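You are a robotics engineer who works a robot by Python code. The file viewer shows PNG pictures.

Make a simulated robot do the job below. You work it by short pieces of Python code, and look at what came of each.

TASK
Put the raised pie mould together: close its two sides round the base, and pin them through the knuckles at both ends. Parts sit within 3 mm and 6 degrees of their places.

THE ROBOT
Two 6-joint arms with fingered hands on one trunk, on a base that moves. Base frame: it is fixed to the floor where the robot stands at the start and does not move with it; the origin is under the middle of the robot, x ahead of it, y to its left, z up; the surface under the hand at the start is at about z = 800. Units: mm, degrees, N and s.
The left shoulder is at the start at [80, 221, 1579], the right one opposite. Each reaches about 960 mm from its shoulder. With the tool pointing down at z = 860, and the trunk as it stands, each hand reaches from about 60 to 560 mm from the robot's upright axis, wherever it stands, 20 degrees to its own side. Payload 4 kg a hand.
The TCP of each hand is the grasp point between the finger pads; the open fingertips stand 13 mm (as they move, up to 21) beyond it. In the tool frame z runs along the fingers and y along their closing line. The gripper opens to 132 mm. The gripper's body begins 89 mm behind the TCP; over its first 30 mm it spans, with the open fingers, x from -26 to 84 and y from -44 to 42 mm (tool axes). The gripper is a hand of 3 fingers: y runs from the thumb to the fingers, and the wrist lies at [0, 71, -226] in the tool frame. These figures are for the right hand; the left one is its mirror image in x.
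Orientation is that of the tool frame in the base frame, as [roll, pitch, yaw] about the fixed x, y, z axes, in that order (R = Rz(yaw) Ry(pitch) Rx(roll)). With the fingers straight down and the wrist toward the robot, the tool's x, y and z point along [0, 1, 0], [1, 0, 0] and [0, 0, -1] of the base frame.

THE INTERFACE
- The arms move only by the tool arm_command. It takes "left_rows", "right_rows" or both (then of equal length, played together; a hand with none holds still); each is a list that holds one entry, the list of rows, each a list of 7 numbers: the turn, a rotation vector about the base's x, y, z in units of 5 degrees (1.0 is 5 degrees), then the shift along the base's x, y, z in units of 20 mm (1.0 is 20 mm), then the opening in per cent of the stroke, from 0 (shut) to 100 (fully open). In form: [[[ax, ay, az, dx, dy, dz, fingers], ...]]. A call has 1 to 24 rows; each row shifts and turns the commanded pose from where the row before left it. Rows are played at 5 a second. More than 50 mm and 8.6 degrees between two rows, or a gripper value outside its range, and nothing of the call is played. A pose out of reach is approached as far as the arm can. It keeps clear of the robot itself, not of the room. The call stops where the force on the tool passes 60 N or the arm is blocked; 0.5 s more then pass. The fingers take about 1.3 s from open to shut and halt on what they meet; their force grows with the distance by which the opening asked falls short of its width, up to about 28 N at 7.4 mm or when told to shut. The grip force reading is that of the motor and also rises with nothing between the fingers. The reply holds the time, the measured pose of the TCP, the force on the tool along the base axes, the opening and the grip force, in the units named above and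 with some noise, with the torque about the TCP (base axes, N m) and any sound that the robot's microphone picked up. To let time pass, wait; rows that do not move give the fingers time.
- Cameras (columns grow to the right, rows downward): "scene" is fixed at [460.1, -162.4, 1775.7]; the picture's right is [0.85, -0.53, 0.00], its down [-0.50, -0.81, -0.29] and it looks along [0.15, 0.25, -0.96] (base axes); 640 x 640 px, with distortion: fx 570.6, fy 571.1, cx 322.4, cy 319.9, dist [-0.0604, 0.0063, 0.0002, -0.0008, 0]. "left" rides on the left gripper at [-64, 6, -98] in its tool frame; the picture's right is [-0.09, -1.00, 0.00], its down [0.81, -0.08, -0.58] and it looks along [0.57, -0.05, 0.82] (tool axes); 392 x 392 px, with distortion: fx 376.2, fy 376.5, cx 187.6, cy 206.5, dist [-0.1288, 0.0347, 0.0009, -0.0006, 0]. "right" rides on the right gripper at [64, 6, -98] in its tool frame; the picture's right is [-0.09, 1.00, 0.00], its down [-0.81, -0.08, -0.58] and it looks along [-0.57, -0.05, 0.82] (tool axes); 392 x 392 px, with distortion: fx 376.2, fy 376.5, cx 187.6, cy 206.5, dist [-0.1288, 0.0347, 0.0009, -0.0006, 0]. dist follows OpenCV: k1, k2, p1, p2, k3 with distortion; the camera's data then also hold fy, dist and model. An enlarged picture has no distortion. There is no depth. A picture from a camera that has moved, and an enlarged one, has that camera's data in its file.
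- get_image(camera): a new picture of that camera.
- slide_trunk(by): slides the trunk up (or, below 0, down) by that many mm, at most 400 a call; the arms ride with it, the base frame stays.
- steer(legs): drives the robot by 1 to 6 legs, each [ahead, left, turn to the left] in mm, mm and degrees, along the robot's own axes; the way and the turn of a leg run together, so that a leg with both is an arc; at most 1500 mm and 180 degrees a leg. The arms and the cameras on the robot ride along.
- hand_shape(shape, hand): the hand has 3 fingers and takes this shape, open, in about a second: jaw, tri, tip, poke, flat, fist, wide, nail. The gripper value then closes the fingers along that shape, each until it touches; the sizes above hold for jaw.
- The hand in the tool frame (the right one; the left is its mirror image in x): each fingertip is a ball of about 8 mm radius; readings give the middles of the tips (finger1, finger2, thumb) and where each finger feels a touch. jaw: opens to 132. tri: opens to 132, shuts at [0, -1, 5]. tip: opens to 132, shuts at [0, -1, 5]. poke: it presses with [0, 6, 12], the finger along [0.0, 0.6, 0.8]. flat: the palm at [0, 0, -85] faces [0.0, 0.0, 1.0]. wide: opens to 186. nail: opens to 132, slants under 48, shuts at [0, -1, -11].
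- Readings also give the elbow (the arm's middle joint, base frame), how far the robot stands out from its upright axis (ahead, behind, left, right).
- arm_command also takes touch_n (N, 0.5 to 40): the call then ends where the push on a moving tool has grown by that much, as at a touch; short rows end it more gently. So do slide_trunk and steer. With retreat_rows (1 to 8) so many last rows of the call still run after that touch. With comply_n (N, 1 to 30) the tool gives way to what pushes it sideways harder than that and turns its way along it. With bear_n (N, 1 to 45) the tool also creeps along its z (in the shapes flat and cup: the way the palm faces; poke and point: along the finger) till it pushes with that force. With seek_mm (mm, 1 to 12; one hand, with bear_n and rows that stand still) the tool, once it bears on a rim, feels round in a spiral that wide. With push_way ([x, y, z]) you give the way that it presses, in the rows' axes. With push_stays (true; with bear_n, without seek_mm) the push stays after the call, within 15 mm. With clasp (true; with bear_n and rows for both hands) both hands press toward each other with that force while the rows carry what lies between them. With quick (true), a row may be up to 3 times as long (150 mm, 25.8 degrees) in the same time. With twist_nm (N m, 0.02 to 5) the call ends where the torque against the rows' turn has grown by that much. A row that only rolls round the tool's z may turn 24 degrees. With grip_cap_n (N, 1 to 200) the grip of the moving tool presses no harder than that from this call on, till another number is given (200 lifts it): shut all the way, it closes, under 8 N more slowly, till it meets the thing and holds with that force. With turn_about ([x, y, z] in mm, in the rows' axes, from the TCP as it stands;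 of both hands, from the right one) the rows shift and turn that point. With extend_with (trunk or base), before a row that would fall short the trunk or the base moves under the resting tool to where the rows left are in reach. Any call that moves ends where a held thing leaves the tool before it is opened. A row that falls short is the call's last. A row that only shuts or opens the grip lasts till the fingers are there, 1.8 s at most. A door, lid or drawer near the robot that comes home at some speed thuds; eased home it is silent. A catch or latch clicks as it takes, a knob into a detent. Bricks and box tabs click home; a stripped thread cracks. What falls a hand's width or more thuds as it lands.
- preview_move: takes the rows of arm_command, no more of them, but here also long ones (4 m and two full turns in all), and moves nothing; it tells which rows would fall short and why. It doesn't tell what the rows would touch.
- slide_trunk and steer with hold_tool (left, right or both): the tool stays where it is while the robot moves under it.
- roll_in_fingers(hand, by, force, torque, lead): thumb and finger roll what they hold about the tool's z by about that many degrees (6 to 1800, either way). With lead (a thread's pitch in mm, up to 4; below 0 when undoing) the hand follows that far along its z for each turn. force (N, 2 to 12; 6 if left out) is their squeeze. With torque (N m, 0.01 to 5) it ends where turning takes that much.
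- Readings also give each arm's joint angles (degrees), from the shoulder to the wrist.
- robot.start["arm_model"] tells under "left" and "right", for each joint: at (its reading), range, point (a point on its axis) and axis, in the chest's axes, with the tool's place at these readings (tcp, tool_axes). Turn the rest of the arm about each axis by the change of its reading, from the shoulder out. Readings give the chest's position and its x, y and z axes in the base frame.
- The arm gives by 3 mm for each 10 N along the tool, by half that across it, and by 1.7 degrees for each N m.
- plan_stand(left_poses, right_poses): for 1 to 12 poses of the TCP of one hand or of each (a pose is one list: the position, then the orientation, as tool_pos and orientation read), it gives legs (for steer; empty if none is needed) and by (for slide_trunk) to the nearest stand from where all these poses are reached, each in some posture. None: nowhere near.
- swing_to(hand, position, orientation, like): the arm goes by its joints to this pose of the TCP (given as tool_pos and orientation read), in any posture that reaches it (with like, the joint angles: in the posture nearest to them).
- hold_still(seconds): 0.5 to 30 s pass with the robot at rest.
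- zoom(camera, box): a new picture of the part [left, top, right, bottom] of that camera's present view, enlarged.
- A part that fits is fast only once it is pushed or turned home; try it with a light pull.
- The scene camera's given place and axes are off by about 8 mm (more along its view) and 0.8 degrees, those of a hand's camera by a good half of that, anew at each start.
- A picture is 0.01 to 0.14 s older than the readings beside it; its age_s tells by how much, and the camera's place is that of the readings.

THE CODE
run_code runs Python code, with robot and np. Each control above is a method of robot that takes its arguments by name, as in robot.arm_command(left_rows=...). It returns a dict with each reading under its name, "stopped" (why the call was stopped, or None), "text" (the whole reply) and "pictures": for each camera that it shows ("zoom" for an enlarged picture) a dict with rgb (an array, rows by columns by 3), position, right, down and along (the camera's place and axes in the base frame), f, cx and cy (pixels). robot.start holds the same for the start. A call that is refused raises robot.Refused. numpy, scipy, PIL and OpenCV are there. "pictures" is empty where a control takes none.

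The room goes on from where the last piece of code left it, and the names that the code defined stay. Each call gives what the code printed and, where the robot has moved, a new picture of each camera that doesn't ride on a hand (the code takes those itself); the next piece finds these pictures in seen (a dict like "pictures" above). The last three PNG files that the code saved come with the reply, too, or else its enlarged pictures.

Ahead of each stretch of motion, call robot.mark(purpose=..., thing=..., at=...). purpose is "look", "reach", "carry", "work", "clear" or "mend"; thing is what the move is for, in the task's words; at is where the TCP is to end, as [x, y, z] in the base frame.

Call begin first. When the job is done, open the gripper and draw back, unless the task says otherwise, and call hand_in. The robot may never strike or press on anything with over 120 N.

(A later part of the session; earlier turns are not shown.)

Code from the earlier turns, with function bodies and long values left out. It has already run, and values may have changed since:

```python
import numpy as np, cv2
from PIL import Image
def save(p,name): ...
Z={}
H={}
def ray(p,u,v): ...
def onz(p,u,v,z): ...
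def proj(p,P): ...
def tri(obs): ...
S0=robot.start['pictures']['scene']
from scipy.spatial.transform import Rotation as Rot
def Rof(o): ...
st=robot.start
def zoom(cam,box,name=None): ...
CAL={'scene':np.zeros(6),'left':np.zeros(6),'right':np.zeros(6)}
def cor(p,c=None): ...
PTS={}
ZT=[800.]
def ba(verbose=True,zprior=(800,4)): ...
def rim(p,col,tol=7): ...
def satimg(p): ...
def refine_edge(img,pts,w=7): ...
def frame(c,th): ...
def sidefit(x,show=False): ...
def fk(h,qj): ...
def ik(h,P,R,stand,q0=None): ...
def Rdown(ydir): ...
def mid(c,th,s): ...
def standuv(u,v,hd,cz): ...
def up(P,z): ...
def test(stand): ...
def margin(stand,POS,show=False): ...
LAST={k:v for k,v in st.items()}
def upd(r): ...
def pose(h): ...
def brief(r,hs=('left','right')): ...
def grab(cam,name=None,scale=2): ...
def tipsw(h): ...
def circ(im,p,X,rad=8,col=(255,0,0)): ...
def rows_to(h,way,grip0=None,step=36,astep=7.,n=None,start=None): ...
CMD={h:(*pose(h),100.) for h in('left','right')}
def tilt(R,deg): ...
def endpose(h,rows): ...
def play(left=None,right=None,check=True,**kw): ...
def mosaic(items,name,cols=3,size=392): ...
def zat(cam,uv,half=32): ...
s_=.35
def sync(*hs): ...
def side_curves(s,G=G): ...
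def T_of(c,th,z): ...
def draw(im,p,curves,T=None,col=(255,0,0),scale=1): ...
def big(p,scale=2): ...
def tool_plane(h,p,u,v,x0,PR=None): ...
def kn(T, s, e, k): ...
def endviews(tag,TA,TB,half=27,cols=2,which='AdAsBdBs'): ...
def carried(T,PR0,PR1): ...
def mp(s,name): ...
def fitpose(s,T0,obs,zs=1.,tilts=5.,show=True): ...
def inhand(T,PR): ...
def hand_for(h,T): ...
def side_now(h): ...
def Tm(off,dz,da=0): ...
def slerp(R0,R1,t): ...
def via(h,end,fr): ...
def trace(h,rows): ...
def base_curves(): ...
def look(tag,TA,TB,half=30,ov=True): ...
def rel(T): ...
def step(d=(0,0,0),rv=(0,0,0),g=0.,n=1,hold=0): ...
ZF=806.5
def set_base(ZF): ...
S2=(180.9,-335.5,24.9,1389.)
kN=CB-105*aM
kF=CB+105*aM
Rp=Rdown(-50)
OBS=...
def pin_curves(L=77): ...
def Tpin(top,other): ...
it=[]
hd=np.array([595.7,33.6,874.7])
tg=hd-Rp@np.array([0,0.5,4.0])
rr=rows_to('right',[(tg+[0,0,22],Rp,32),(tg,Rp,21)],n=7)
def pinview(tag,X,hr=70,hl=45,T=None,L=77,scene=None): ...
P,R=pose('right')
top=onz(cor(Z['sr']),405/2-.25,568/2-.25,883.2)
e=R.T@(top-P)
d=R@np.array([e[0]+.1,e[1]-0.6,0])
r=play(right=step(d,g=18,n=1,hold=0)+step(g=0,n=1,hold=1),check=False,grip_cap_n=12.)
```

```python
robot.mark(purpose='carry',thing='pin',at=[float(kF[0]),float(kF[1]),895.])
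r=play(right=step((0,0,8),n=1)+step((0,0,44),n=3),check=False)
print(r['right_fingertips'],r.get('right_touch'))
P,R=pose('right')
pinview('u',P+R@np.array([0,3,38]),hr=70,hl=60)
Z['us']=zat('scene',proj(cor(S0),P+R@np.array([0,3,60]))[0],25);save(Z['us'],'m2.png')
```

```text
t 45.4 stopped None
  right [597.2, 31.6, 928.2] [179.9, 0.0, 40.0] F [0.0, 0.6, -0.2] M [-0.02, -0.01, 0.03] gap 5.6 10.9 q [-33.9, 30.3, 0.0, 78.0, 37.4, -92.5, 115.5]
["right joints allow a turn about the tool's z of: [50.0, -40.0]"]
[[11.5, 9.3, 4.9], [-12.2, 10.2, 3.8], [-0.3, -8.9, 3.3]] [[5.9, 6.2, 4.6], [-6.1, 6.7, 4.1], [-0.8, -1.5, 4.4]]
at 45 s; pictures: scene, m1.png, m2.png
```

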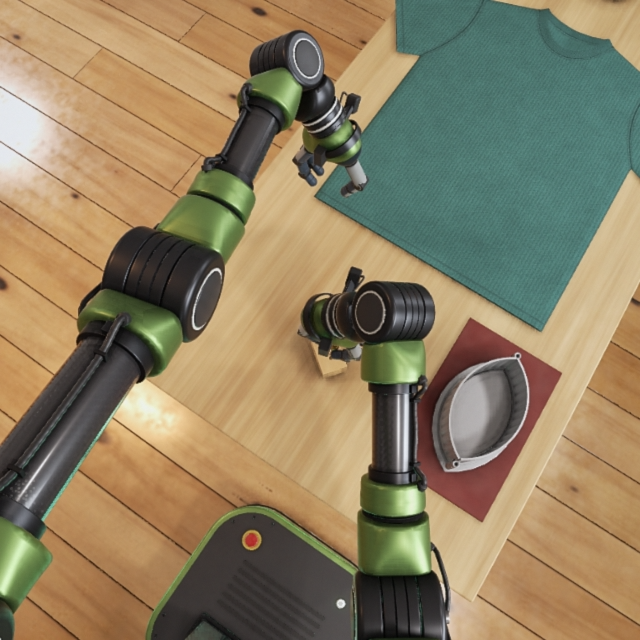

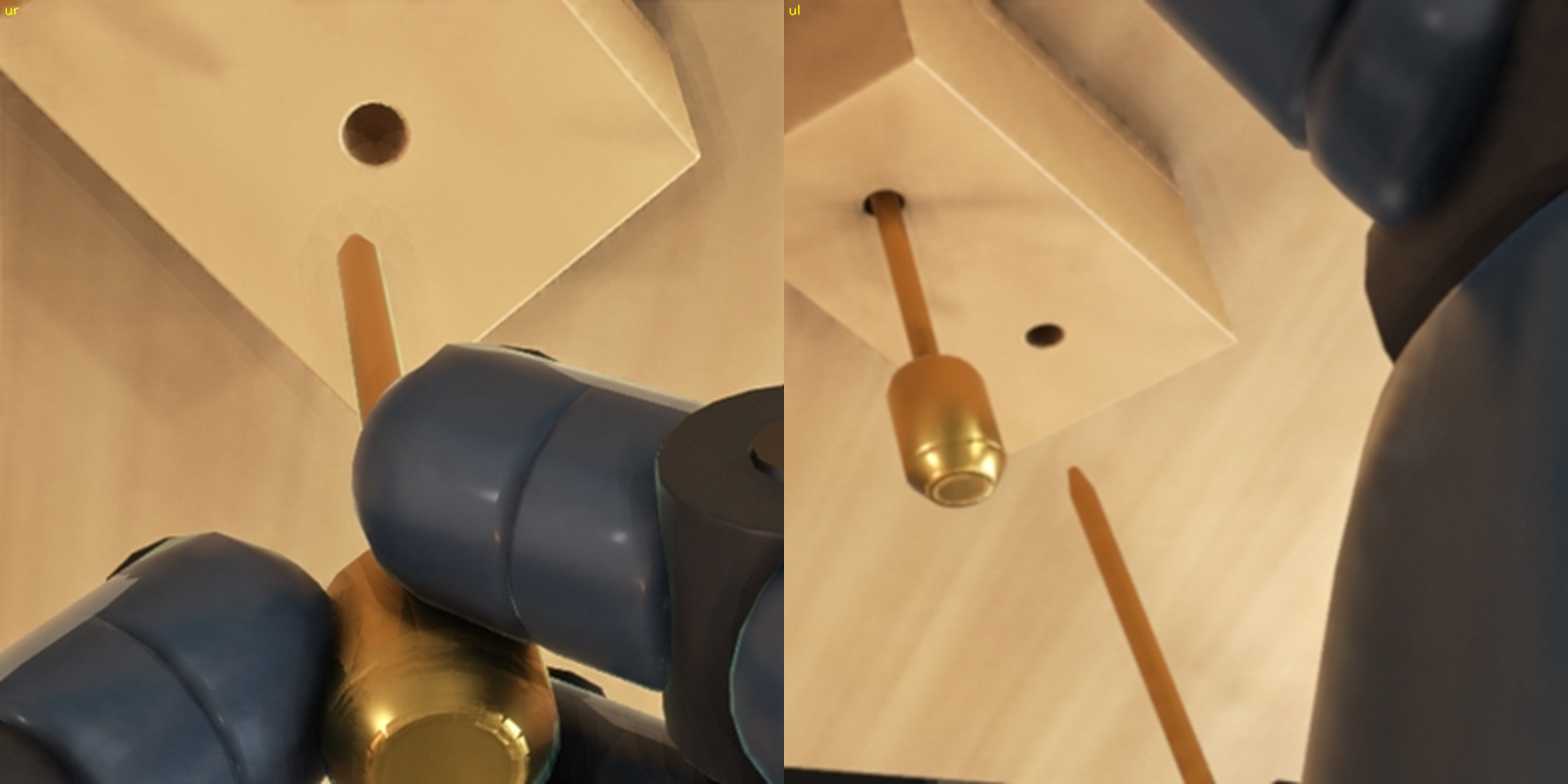

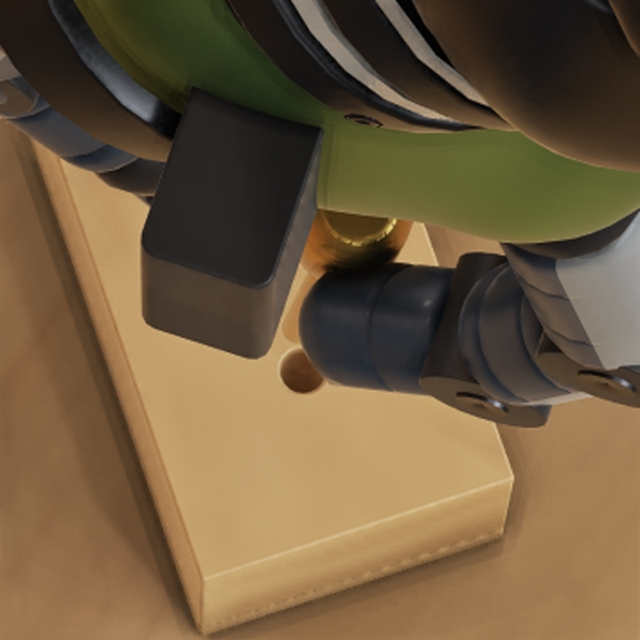

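```python
def hv(u,v): return (u/2-.25,v/2-.25)
tip,e1=tri([(cor(Z['ur']),*hv(356,241)),(cor(Z['ul']),*hv(290,469))])
tip3,e3=tri([(cor(Z['ur']),*hv(356,241)),(cor(Z['ul']),*hv(290,469)),(cor(Z['us']),295,340)])
hole,e2=tri([(cor(Z['ur']),*hv(375,133)),(cor(Z['ul']),*hv(261,335)),(cor(Z['us']),302,371)])
top,e4=tri([(cor(Z['ur']),*hv(450,772)),(cor(Z['us']),357,211)])
P,R=pose('right')
with np.printoptions(precision=2):
    print(tip,e1,tip3,e3,hole,e2,top,e4)
    print('tool: tip',R.T@(tip3-P),'top',R.T@(top-P),np.linalg.norm(tip3-top))
    for k in('ur','tr','sr'): print(k,Z[k]['read'].get('right_tool_pos'),Z[k]['position'])
    print([tool_plane('right',Z['ur'],*hv(450,772),x) for x in(-1,0,1)])
```

```text
[595.73  32.53 858.53] [np.float64(0.5629181941557294), np.float64(0.5629181941557342)] [595.95  32.64 858.77] [np.float64(0.49606268271073345), np.float64(0.6509545048719151), np.float64(0.17360888245088965)] [597.99  32.92 836.15] [np.float64(0.6832853372389018), np.float64(0.5326530885764407), np.float64(0.26386894063200167)] [599.86  25.97 935.24] [np.float64(0.6527371437463194), np.float64(0.6527371437464101)]
tool: tip [-0.29 -1.73 69.43] top [-1.59  6.03 -7.03] 76.86605965585026
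ur None [ 649.5   69.3 1025.5]
tr None [647.5  71.7 974.9]
sr None [650.5  70.6 974. ]
[array([-1.  ,  6.73, -7.77]), array([ 0.  ,  6.81, -9.09]), array([  1.  ,   6.89, -10.41])]
at 45 s; pictures: none, as the robot has not moved
```

```python
R0=Rof(st['right_orientation']);CT={k:R0.T@np.array(H['right'][k]) for k in('right','down','along')};CT['position']=np.array([64.,6,-98])
print(CT,R0.T@(H['right']['position']-np.array(st['right_tool_pos'])))
def tcam(p):
    q=dict(p);q.update(CT);return cor(q)
def tray_z(p,u,v,z): 
    o,d=ray(tcam(p),u,v);return o+d*(z-o[2])/d[2]
def tray_x(p,u,v,x): 
    o,d=ray(tcam(p),u,v);return o+d*(x-o[0])/d[0]
with np.printoptions(precision=2):
    print('tip',[tray_z(Z['ur'],*hv(356,241),z) for z in(68,70,72)])
    print('top',[tray_x(Z['tr'],*hv(478,600),x) for x in(-1,0,1)])
    print('top before',[tray_x(Z['sr'],*hv(405,568),x) for x in(-2,-1,0,1)])
CB,TH=set_base(ZF);_,aM,nM=frame(CB,TH)
ZK=ZF+65
KF=onz(cor(Z['qF']),377,297,ZK);KN=onz(cor(Z['qN']),382,303,ZK);print(KF,KN,np.linalg.norm(KF-KN))
```

```text
{'right': array([-0.1,  1. , -0. ]), 'down': array([-0.8, -0.1, -0.6]), 'along': array([-0.6, -0.1,  0.8]), 'position': array([ 64.,   6., -98.])} [ 65.7   6.4 -97.5]
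tip [array([-0.06, -0.32, 68.  ]), array([-0.88, -0.48, 70.  ]), array([-1.7 , -0.64, 72.  ])]
top [array([-1.  ,  7.03, -8.73]), array([  0.  ,   7.12, -10.06]), array([  1.  ,   7.21, -11.38])]
top before [array([-2.  ,  0.02, -6.8 ]), array([-1.  ,  0.21, -8.13]), array([ 0.  ,  0.39, -9.47]), array([  1.  ,   0.58, -10.8 ])]
[ 860.6 -133.6  871.5] [ 670.5 -222.2  871.5] 209.73044947418902
at 45 s; pictures: none, as the robot has not moved
```

```python
TIP=np.array([-0.3,-0.4,68.5]);TOP=np.array([-0.5,7.0,-8.5])
def Rpin(yd):
    a=(TIP-TOP)/np.linalg.norm(TIP-TOP);v=np.cross(a,[0,0,1.]);ang=np.arcsin(np.linalg.norm(v))
    return Rdown(yd)@Rot.from_rotvec(v/np.linalg.norm(v)*ang).as_matrix()
RF=Rpin(-52);print(RF@(TIP-TOP))
sync('right');P0=CMD['right'][0]
tg=KF+[0,0,16]-RF@TIP
rr=rows_to('right',[(up(P0+(tg-P0)*.15,960),slerp(CMD['right'][1],RF,.2),0),(up(P0+(tg-P0)*.55,975),slerp(CMD['right'][1],RF,.7),0),(up(P0+(tg-P0)*.92,969),RF,0),(tg,RF,0)],n=14)
r=play(right=rr)
def insview(tag,K,hr=40,hs=20,dz=8):
    H[tag]=grab('right');P,R=pose('right');X=K+[0,0,dz]
    Z[tag+'r']=zat('right',proj(cor(H[tag]),X)[0],hr);Z[tag+'s']=zat('scene',proj(cor(S0),X)[0],hs)
    s=np.array(Image.fromarray(Z[tag+'s']['rgb']).resize((784,784),Image.LANCZOS))
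    mosaic([(tag+'r',big(Z[tag+'r'])),(tag+'s',s)],'m1',2)
    print('pred tip',P+R@TIP,'K',K)
def sv(u,v): return ((u-784+.5)*640/784-.5,(v+.5)*640/784-.5)
insview('v',KF)
```

```text
[  0.   -0.  -77.4]
t 49.4 stopped None
  right [859.1, -129.1, 956.4] [174.4, 0.5, 38.1] F [1.4, -0.2, -0.6] M [0.01, 0.0, -0.01] gap 5.7 12.0 q [-7.0, 44.8, 0.0, 58.3, 35.5, -104.5, 92.3]
["right joints allow a turn about the tool's z of: [80.0, -30.0]"]
pred tip [ 862.3 -134.6  888.2] K [ 860.6 -133.6  871.5]
at 49 s; pictures: scene, m1.png
```

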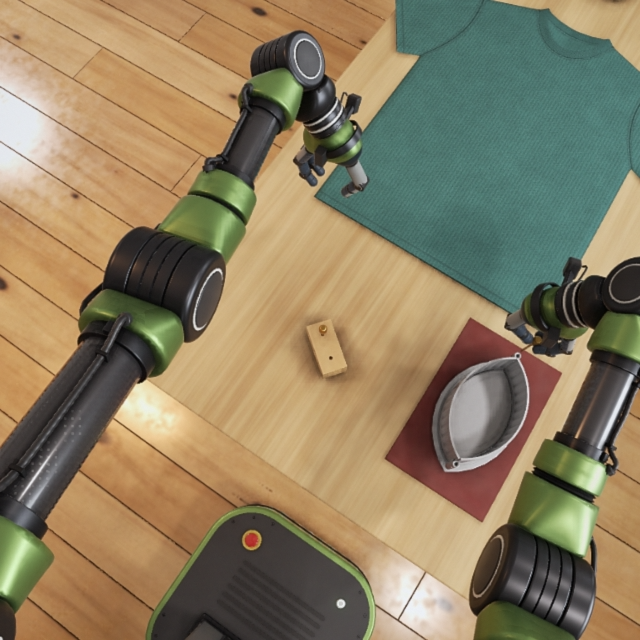

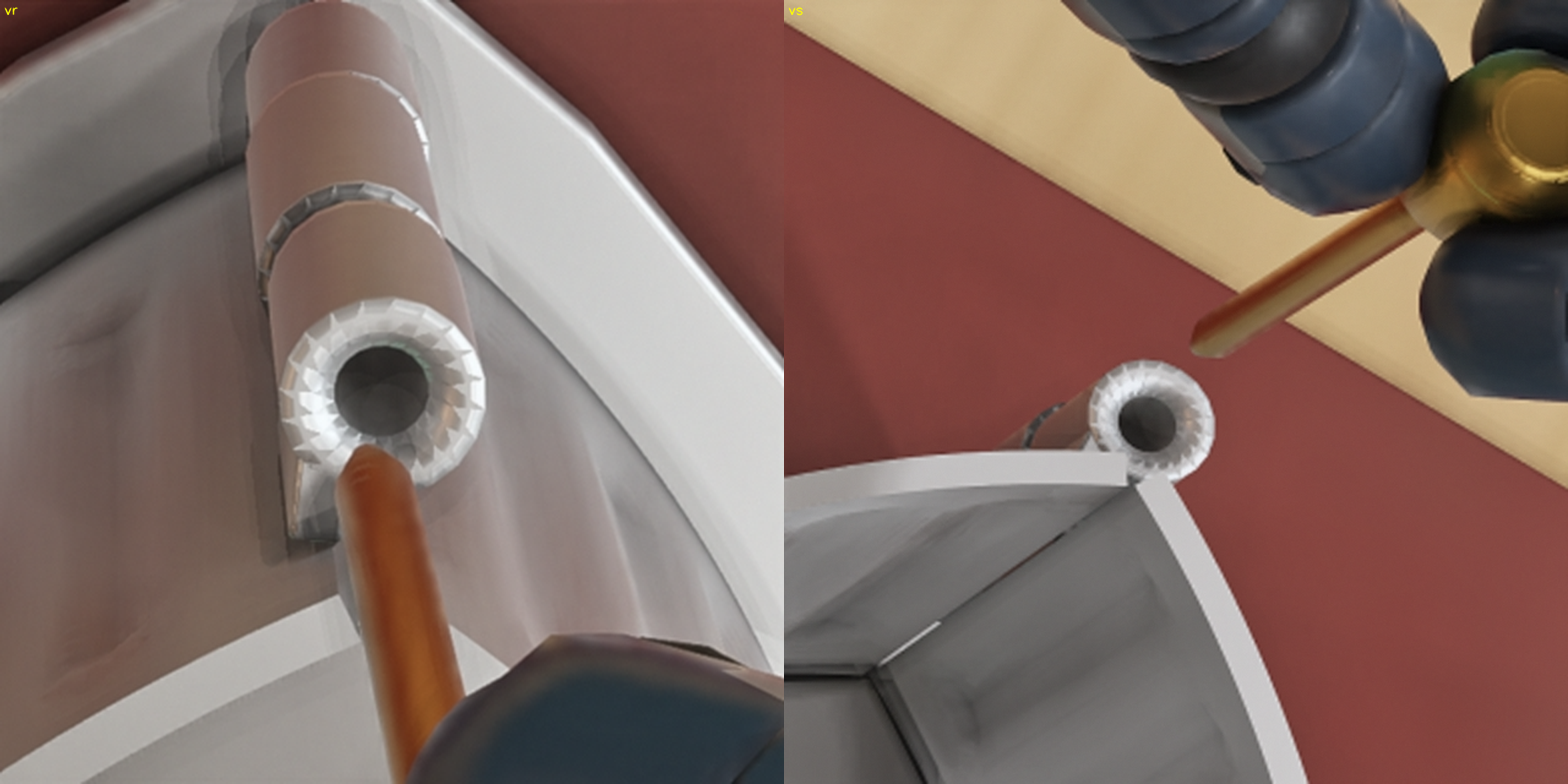

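```python
Z['vh']=zat('right',proj(tcam(H['v']),TOP)[0],40)
a,b=cor(Z['vr']),cor(Z['vs'])
K_,e1=tri([(a,*hv(383,394)),(b,*sv(1151,422))]);T_,e2=tri([(a,*hv(364,457)),(b,*sv(1200,345))])
with np.printoptions(precision=2):print(K_,e1,T_,e2,T_-K_)
im=big(Z['vh']);q=proj(tcam(Z['vh']),TOP)[0]*2+.5;print(q);cv2.circle(im,tuple(int(x) for x in q),4,(255,0,0),1);Image.fromarray(im).save('o.png')
```

```text
[ 859.06 -133.86  874.9 ] [np.float64(0.08568434224369924), np.float64(0.08568434224368625)] [ 860.35 -130.97  889.81] [np.float64(0.05157811835344909), np.float64(0.051578118353537095)] [ 1.28  2.88 14.91]
[392.8 395.5]
at 49 s; pictures: o.png
```

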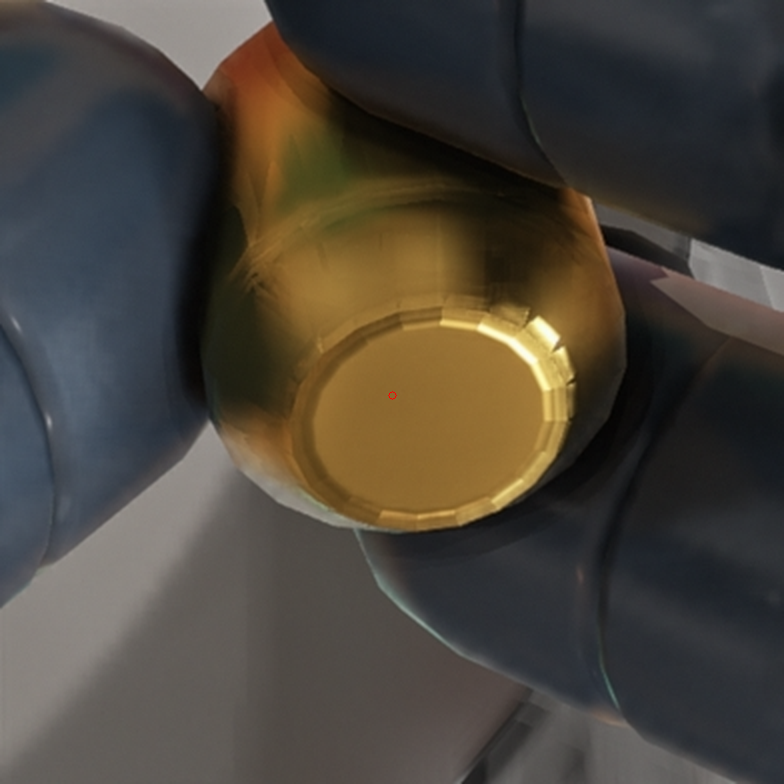

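```python
H_,e3=tri([(cor(Z['vh']),*hv(430,420)),(b,*sv(1543,117))])
P,R=pose('right')
with np.printoptions(precision=2):
    print(H_,e3,H_-T_,np.linalg.norm(H_-T_));print('tool',R.T@(H_-P),R.T@(T_-P))
    print('cam only: tip',tray_z(Z['vr'],*hv(364,457),68),'top',tray_x(Z['vh'],*hv(430,420),-.5))
    print(LAST['right_fingertips'],LAST.get('right_touch'))
```

```text
[ 861.22 -133.19  966.4 ] [np.float64(0.5539599396344488), np.float64(0.5539599396343655)] [ 0.87 -2.22 76.59] 76.62555362889451
tool [-0.94  5.48 -9.5 ] [ 0.41 -4.27 66.49]
cam only: tip [-0.05 -2.   68.  ] top [-0.5   8.2  -9.94]
[[11.5, 9.3, 4.9], [-12.2, 10.2, 3.8], [-0.1, -8.3, 2.8]] [[5.8, 7.6, 4.8], [-6.7, 7.5, 3.7], [-0.5, -2.3, 2.9]]
at 49 s; pictures: none, as the robot has not moved
```

```python
def correct(T_,H_,target,n=3,hold=0):
    P,R=pose('right');ax=(H_-T_)/np.linalg.norm(H_-T_);v=np.cross(ax,[0,0,1.]);rv=v/np.linalg.norm(v)*np.arcsin(np.linalg.norm(v))
    arm=ax*(-68.)   # tip as seen from the TCP
    d=(target-T_)-(Rot.from_rotvec(rv).apply(arm)-arm)
    print('turn',np.degrees(rv),'shift',d)
    return d,np.degrees(rv)
robot.mark(purpose='work',thing='pin',at=[float(v) for v in pose('right')[0]+[0,0,-62]])
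d,rv=correct(T_,H_,K_+[0,0,3.])
rows=step(np.array([d[0],d[1],-3]),rv,n=2)+step((0,0,d[2]+3),n=2)
r=play(right=rows,check=False)
TIP=np.array([0,-2.,68]);TOP=np.array([-.5,8.2,-9.5])
insview('w',KF)
```

```text
turn [-1.7 -0.7  0. ] shift [ -2.1  -0.9 -11.9]
t 50.6 stopped None
  right [855.4, -127.3, 946.0] [173.0, 1.1, 38.2] F [-0.2, 0.2, 0.8] M [0.02, -0.01, 0.0] gap 5.7 12.1 q [-7.9, 44.6, 0.0, 57.0, 33.8, -103.5, 92.2]
["right joints allow a turn about the tool's z of: [80.0, -50.0]"]
pred tip [ 858.3 -133.1  878.3] K [ 860.6 -133.6  871.5]
at 51 s; pictures: scene, m1.png
```

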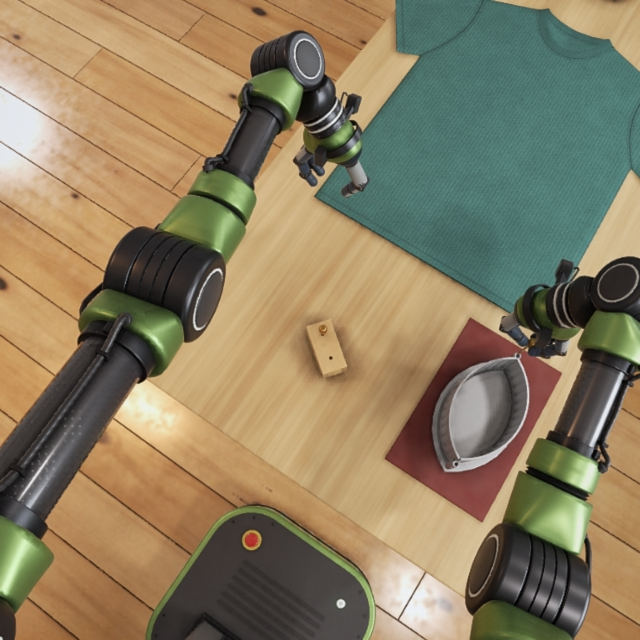

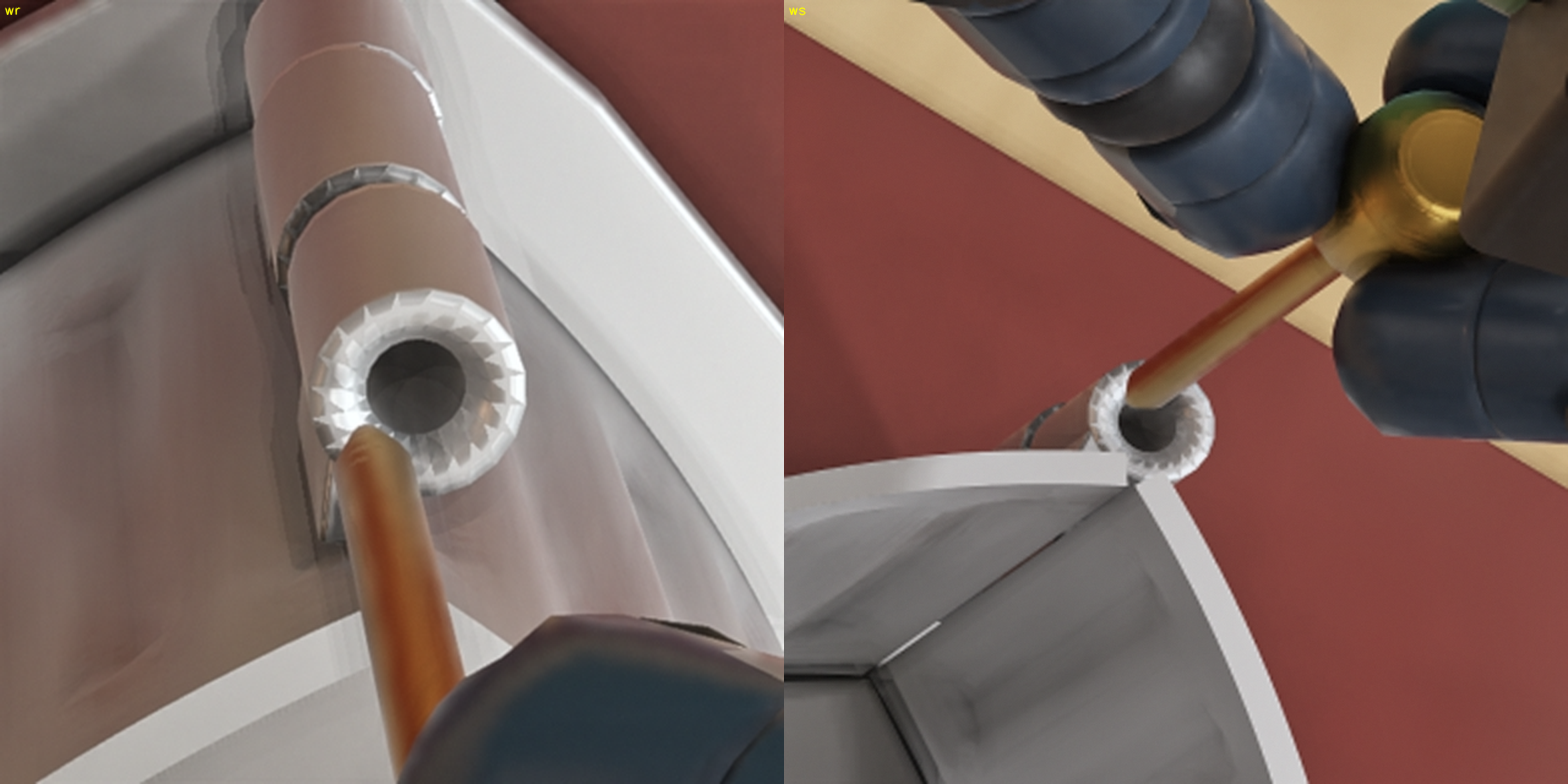

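```python
a,b=cor(Z['wr']),cor(Z['ws'])
K_,e1=tri([(a,*hv(419,392)),(b,*sv(1151,422))]);T_,e2=tri([(a,*hv(363,438)),(b,*sv(1136,394))])
Z['wh']=zat('right',proj(tcam(H['w']),TOP)[0],40)
im=big(Z['wh']);q=proj(tcam(Z['wh']),tray_x(Z['vh'],*hv(430,420),-.5))[0]*2+.5;print(q);cv2.circle(im,tuple(int(x) for x in q),4,(255,0,0),1);Image.fromarray(im).save('o.png')
H_,e3=tri([(cor(Z['wh']),*hv(*q)),(b,*sv(1447,158))])
with np.printoptions(precision=2):print(K_,e1,T_,e2,T_-K_,H_-T_,e3,tray_z(Z['wr'],*hv(363,438),68))
```

```text
[400.4 400.2]
[ 859.67 -134.77  874.63] [np.float64(1.1147827903119512), np.float64(1.1147827903120393)] [ 857.77 -132.15  879.78] [np.float64(1.0458553363628305), np.float64(1.0458553363628842)] [-1.9   2.62  5.15] [ 0.21 -0.21 76.49] [np.float64(1.544498881800869), np.float64(1.5444988818010454)] [-0.08 -2.05 68.  ]
at 51 s; pictures: o.png
```

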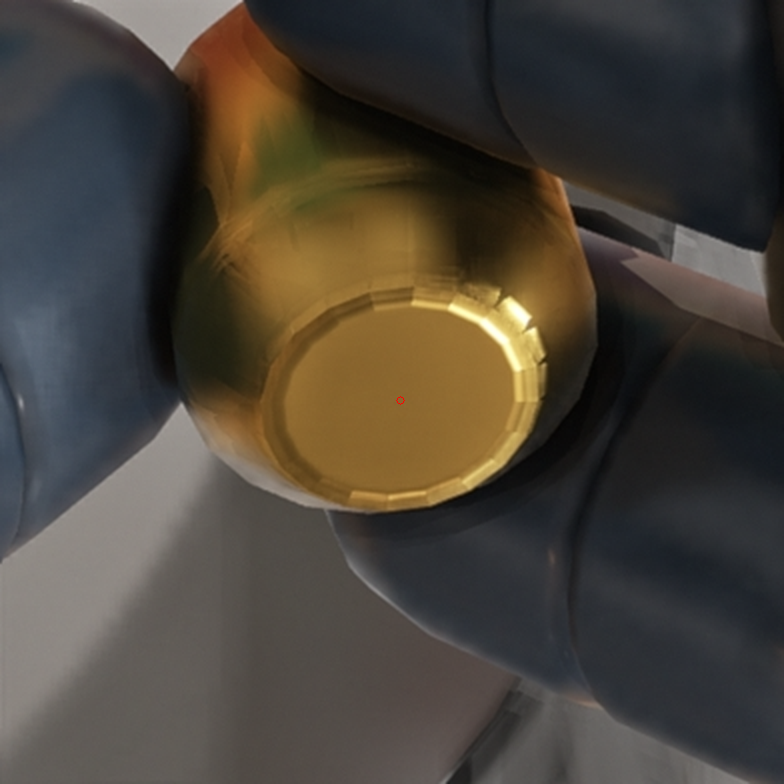

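```python
r=play(right=step((1.8,-2.5,-1.5),n=1)+step((0,0,-4.5),n=2,hold=2),check=False)
print(r.get('right_mean force'))
insview('x',KF)
```

```text
t 51.8 stopped None
  right [856.7, -131.6, 940.3] [173.0, 1.1, 38.2] F [0.2, 0.0, 0.0] M [-0.02, 0.02, 0.01] gap 5.7 11.8 q [-7.6, 44.3, 0.0, 56.5, 33.7, -103.0, 91.5]
["right joints allow a turn about the tool's z of: [80.0, -50.0]"]
[0.09, 0.16, -0.04]
pred tip [ 859.6 -137.4  872.6] K [ 860.6 -133.6  871.5]
at 52 s; pictures: scene, m1.png
```

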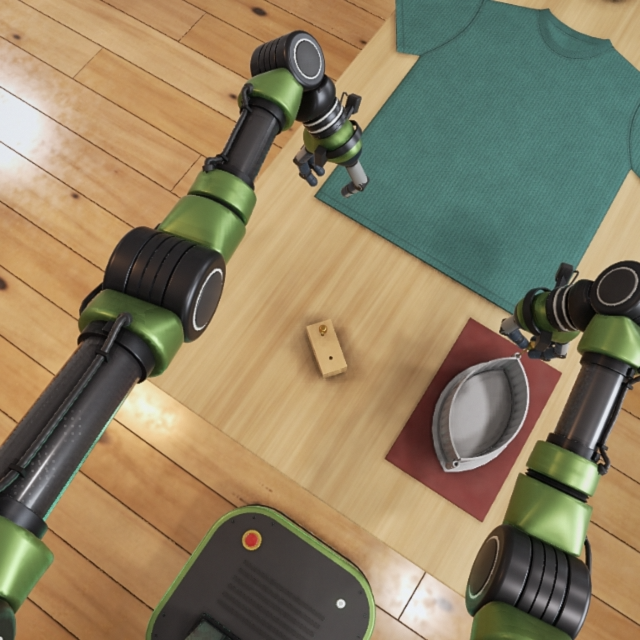

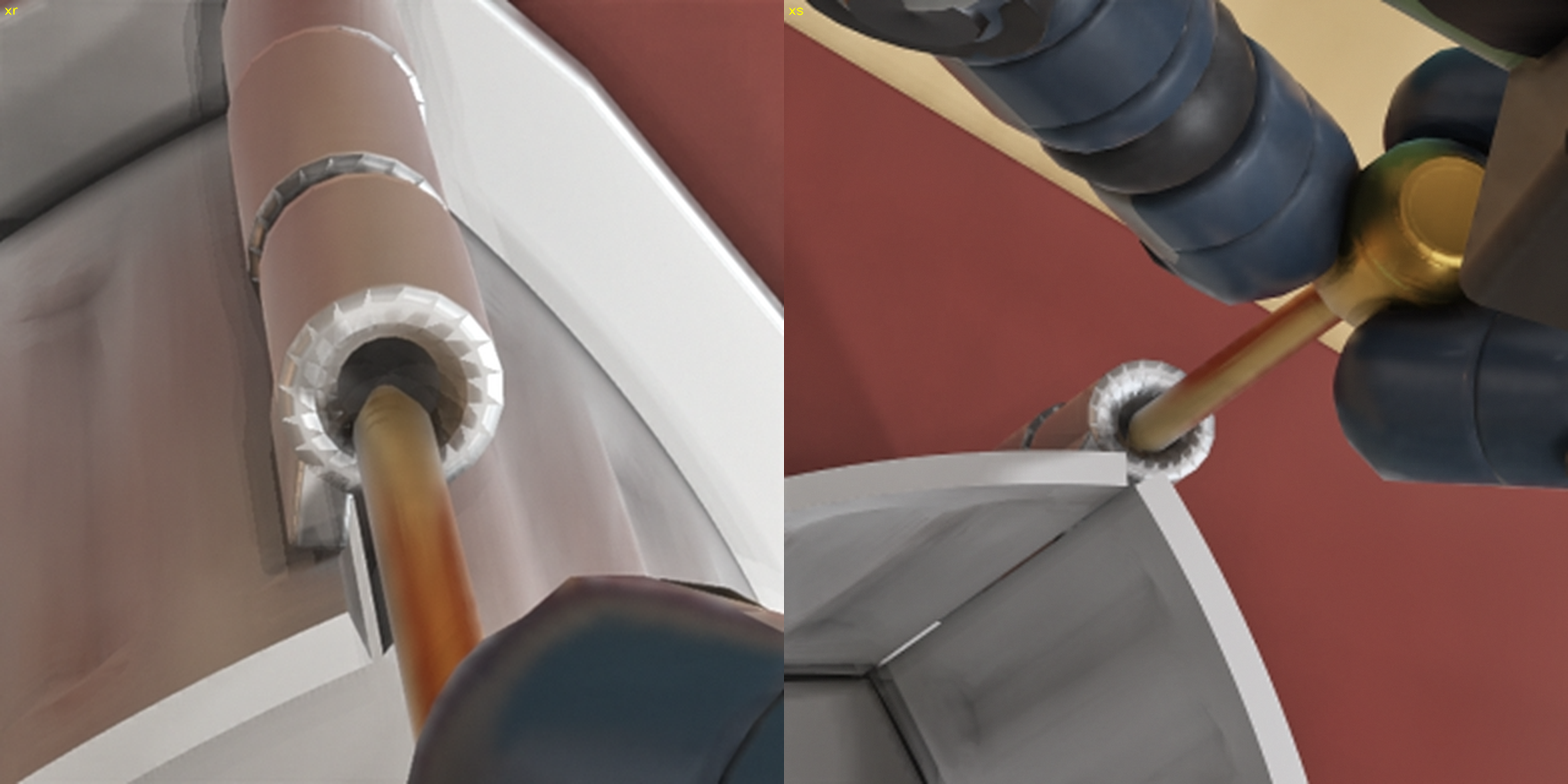

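```python
r=play(right=step((0.7,0.3,-4),n=1)+step((0,0,-20),n=5,hold=2),check=False,touch_n=4.)
print(r.get('right_mean force'))
insview('y',KF,hr=50)
```

```text
t 54.0 stopped None
  right [857.6, -132.5, 914.5] [173.0, 1.1, 38.2] F [-1.5, -0.4, -0.8] M [0.03, 0.04, -0.02] gap 6.0 12.3 q [-7.5, 44.2, 0.0, 52.6, 33.3, -99.7, 89.1]
["right joints allow a turn about the tool's z of: [80.0, -40.0]"]
[-0.12, -0.15, -0.33]
pred tip [ 860.5 -138.3  846.8] K [ 860.6 -133.6  871.5]
at 54 s; pictures: scene, m1.png
```

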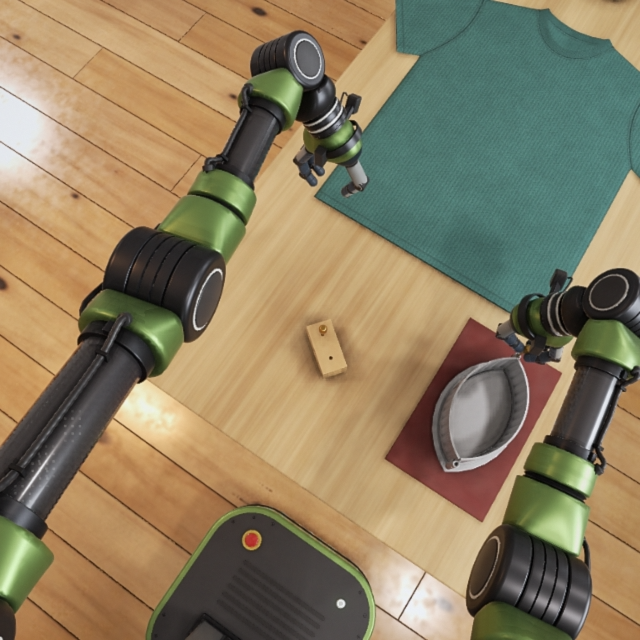

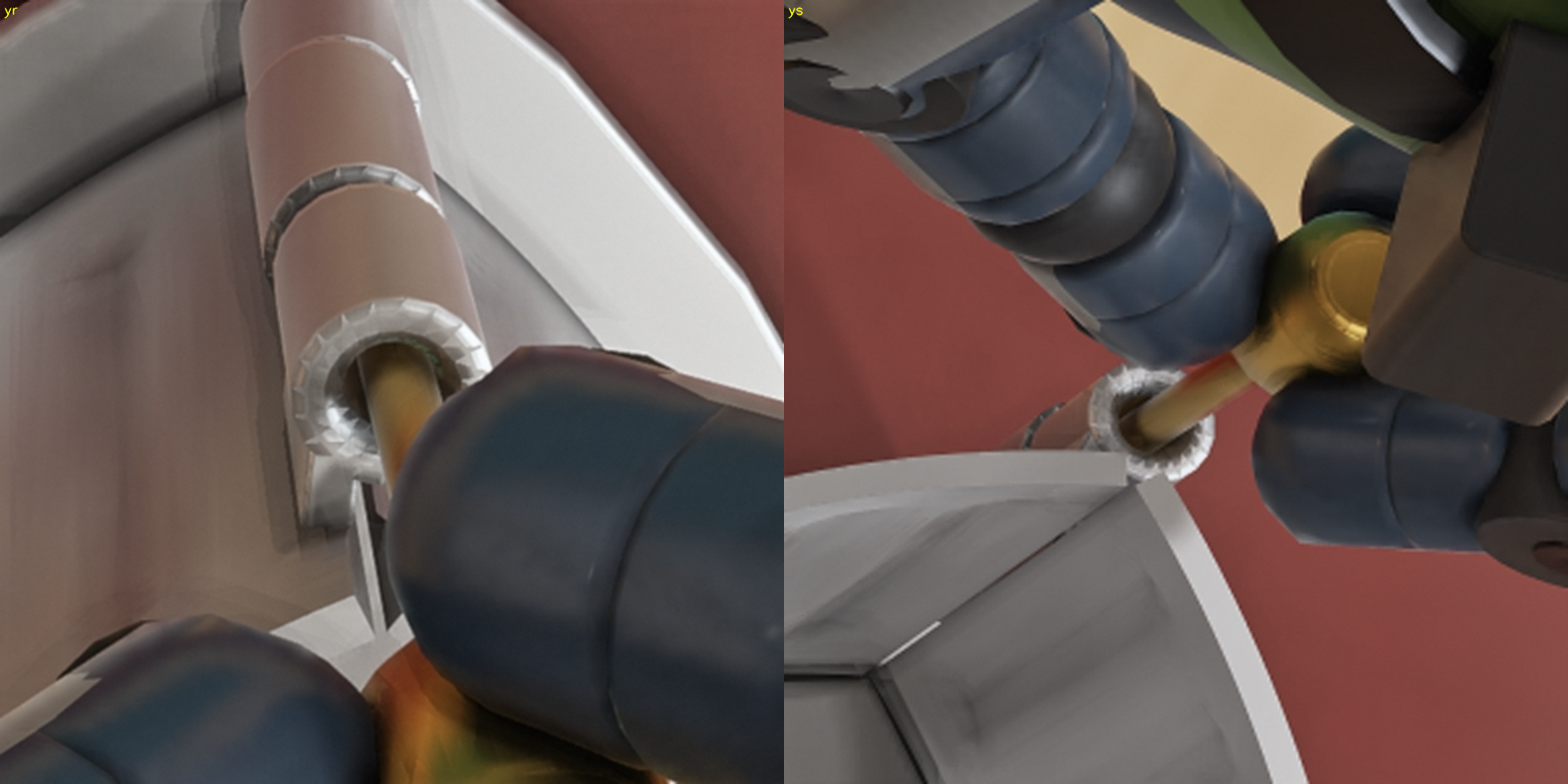

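```python
P,R=pose('right');hb=min((R@(np.array(t)-TIP))[2] for t in LAST['right_fingertips'][:2]);print(hb)
go=(hb-10-10.)-25.5;print(go)
r=play(right=step((0,0,-go),n=5,hold=1),check=False,touch_n=4.)
insview('z',KF,hr=60)
if not r['stopped']:
    robot.mark(purpose='clear',thing='pin',at=[float(v) for v in pose('right')[0]])
    r=play(right=step(g=22,n=1,hold=2),check=False)
    Image.open('m1.png').save('m0.png')
    insview('za',KF,hr=70)
```

```text
63.77421948670309
18.27421948670309
t 55.6 stopped None
  right [856.4, -131.1, 895.2] [173.0, 1.1, 38.2] F [0.5, 0.8, 0.2] M [0.02, 0.04, -0.01] gap 6.0 12.1 q [-7.5, 44.4, 0.0, 48.9, 33.0, -96.8, 87.3]
["right joints allow a turn about the tool's z of: [80.0, -30.0]"]
pred tip [ 859.3 -136.9  827.5] K [ 860.6 -133.6  871.5]
t 56.9 stopped None
  right [856.3, -131.0, 895.3] [173.0, 1.1, 38.2] F [-0.1, 1.1, 1.0] M [-0.01, 0.02, 0.02] gap 29.0 0.0 q [-7.5, 44.4, 0.0, 48.9, 33.0, -96.8, 87.3]
["right joints allow a turn about the tool's z of: [80.0, -30.0]"]
pred tip [ 859.2 -136.8  827.6] K [ 860.6 -133.6  871.5]
at 57 s; pictures: scene, m0.png, m1.png
```

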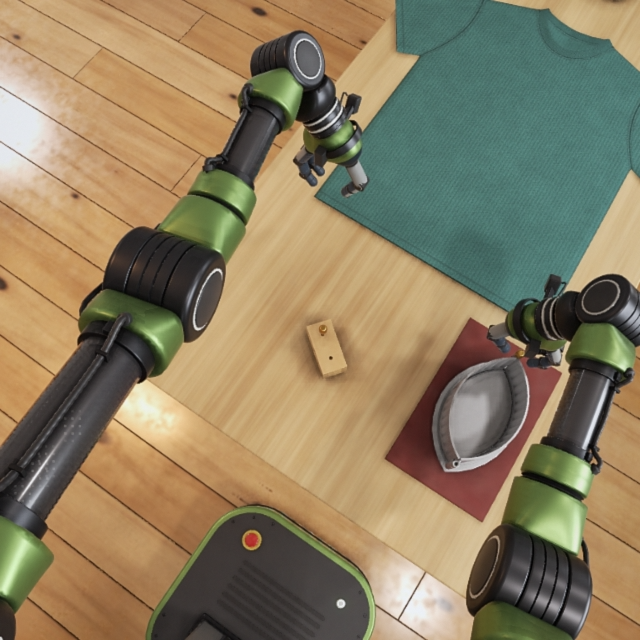

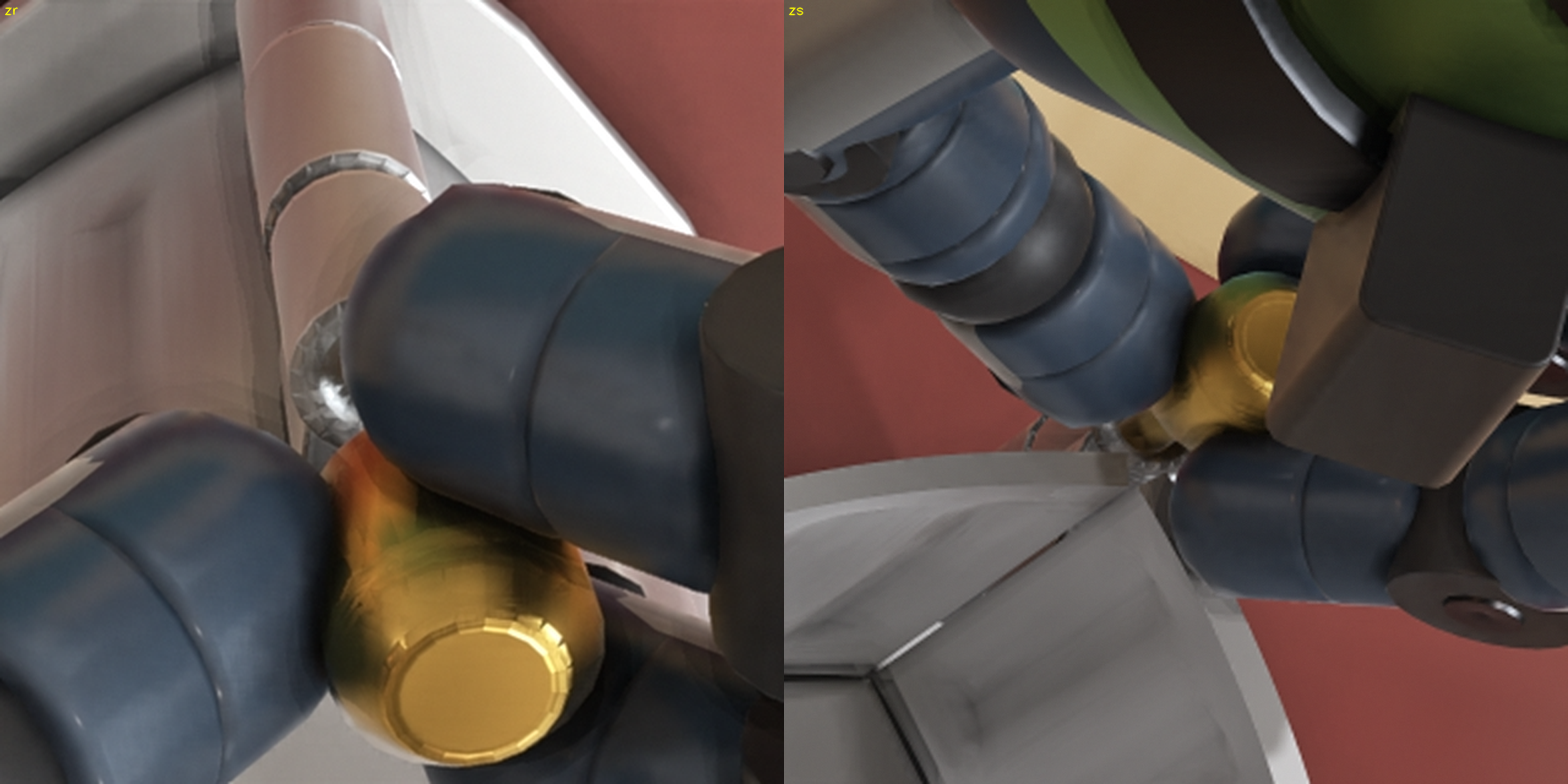

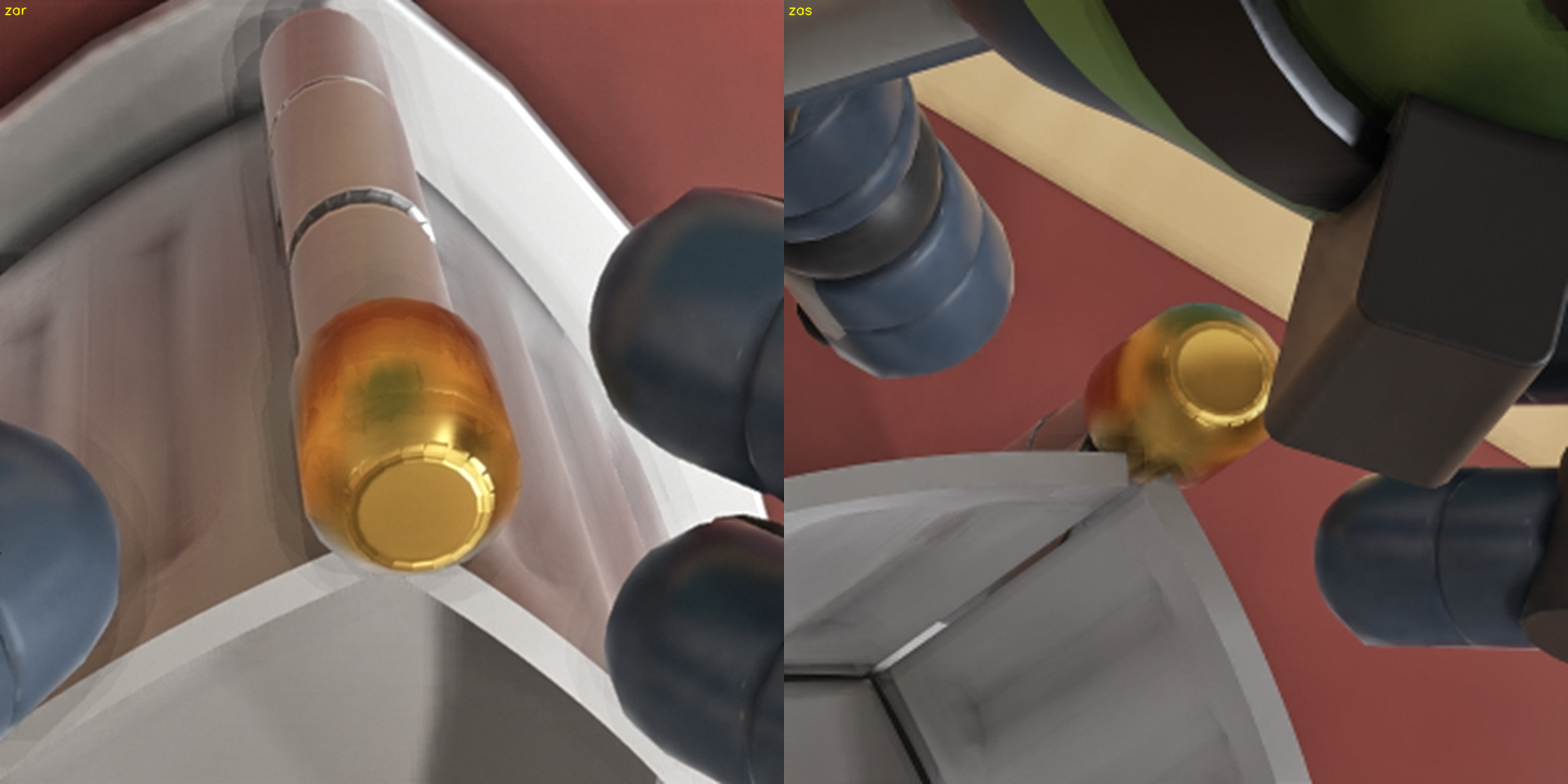

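```python
a,b=cor(Z['zar']),cor(Z['zas'])
H1,e=tri([(a,*hv(419,510)),(b,*sv(1221,371))]);print(H1,e,H1-K_)
# from the scene camera alone, taking the pin as upright over the knuckle
o,d=ray(b,*sv(1221,371));K0=onz(b,*sv(1151,422),873.5);t=((K0-o)[:2]@d[:2])/(d[:2]@d[:2]);print('scene only',o+t*d-K0)
Z['rN']=zat('scene',proj(cor(S0),up(kN,850))[0],20)
mosaic([('qN',Z['qN']['rgb']),('rN',Z['rN']['rgb'])],'m2',2)
```

```text
[ 859.9 -134.1  891.5] [np.float64(0.30745252907590676), np.float64(0.3074525290758719)] [ 0.2  0.7 16.9]
scene only [ 0.  -0.1 18.1]
at 57 s; pictures: m2.png
```

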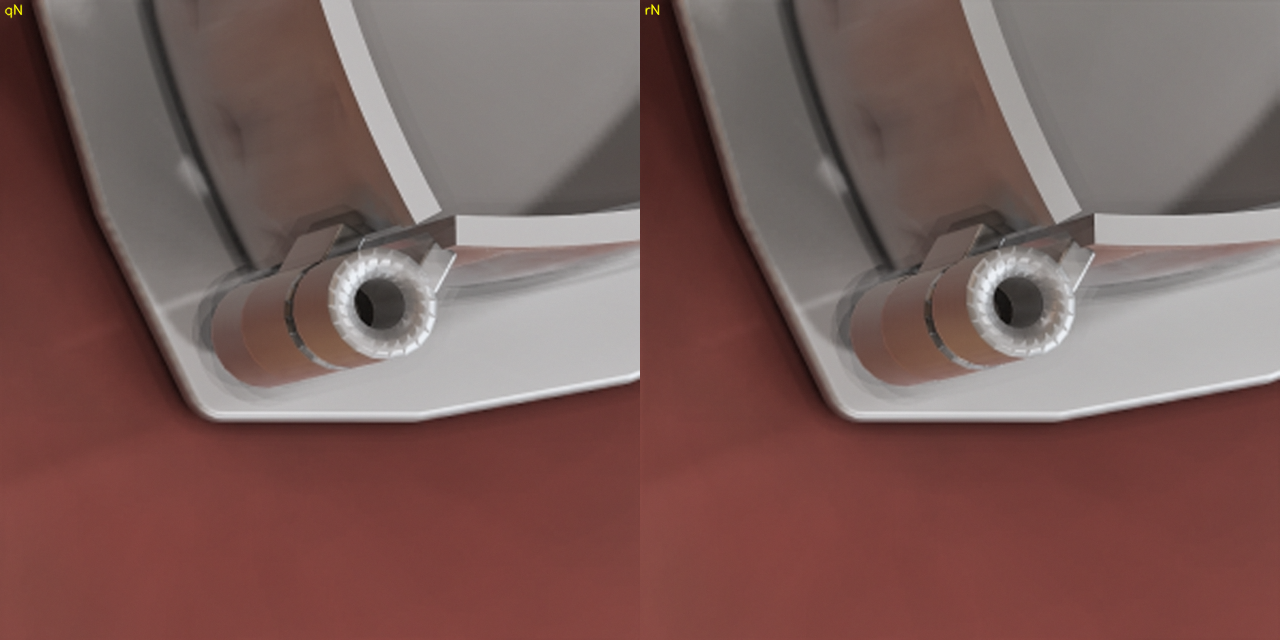

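```python
TIP=np.array([0,-2.,72]);TOP=np.array([-.5,7.4,-4.6])
for yd in(-52,-65,-80,-95):
    R=Rpin(yd);out=[]
    for X in(np.array([607.8,75.9,806]),np.array([607.8,75.9,870]),up(KN,895),up(KN,826)):
        qj,e=ik('right',X-R@TIP,R,S2,[0,30,70,35,-95,110]);out.append((qj[[2,4,5]].round().tolist(),round(e,1)))
    print(yd,out)
```

```text
-52 [([51.0, -79.0, 113.0], np.float64(0.0)), ([61.0, -88.0, 118.0], np.float64(0.0)), ([113.0, -115.0, 109.0], np.float64(18.0)), ([104.0, -111.0, 102.0], np.float64(0.0))]
-65 [([54.0, -74.0, 125.0], np.float64(0.0)), ([64.0, -83.0, 130.0], np.float64(0.0)), ([113.0, -114.0, 119.0], np.float64(0.0)), ([106.0, -105.0, 113.0], np.float64(0.0))]
-80 [([57.0, -69.0, 141.0], np.float64(0.0)), ([66.0, -78.0, 144.0], np.float64(0.0)), ([114.0, -107.0, 131.0], np.float64(0.0)), ([107.0, -98.0, 125.0], np.float64(0.0))]
-95 [([59.0, -65.0, 157.0], np.float64(0.0)), ([68.0, -75.0, 160.0], np.float64(0.0)), ([116.0, -102.0, 143.0], np.float64(0.0)), ([109.0, -91.0, 138.0], np.float64(0.0))]
at 57 s; pictures: none, as the robot has not moved
```

```python
RN=Rpin(-80);sync('right');P0,R0_=CMD['right'][:2]
top1=np.array([607.6,74.6,883.2]);tg=top1-RN@TOP;print(tg)
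rr=rows_to('right',[(P0+[0,0,20],R0_,24),(up(P0+(tg-P0)*.12,935),slerp(R0_,RN,.1),24),(up(P0+(tg-P0)*.85,935),slerp(R0_,RN,.95),26),(tg+[0,0,28],RN,24),(tg,RN,22)],n=17,step=40)
rr+=step(g=22,n=1)
robot.mark(purpose='reach',thing='pin',at=[float(v) for v in tg])
r=play(right=rr)
pinview('s2',top1-[0,0,18])
```

```text
[606.9  81.4 877.7]
t 60.8 stopped None
  right [606.3, 81.1, 881.4] [172.7, 0.1, 10.0] F [0.0, -1.0, -0.4] M [0.02, 0.02, 0.0] gap 29.1 0.0 q [-39.3, 37.0, 0.0, 59.6, 19.8, -70.3, 141.4]
["right joints allow a turn about the tool's z of: [20.0, -50.0]"]
at 61 s; pictures: scene, m1.png
```

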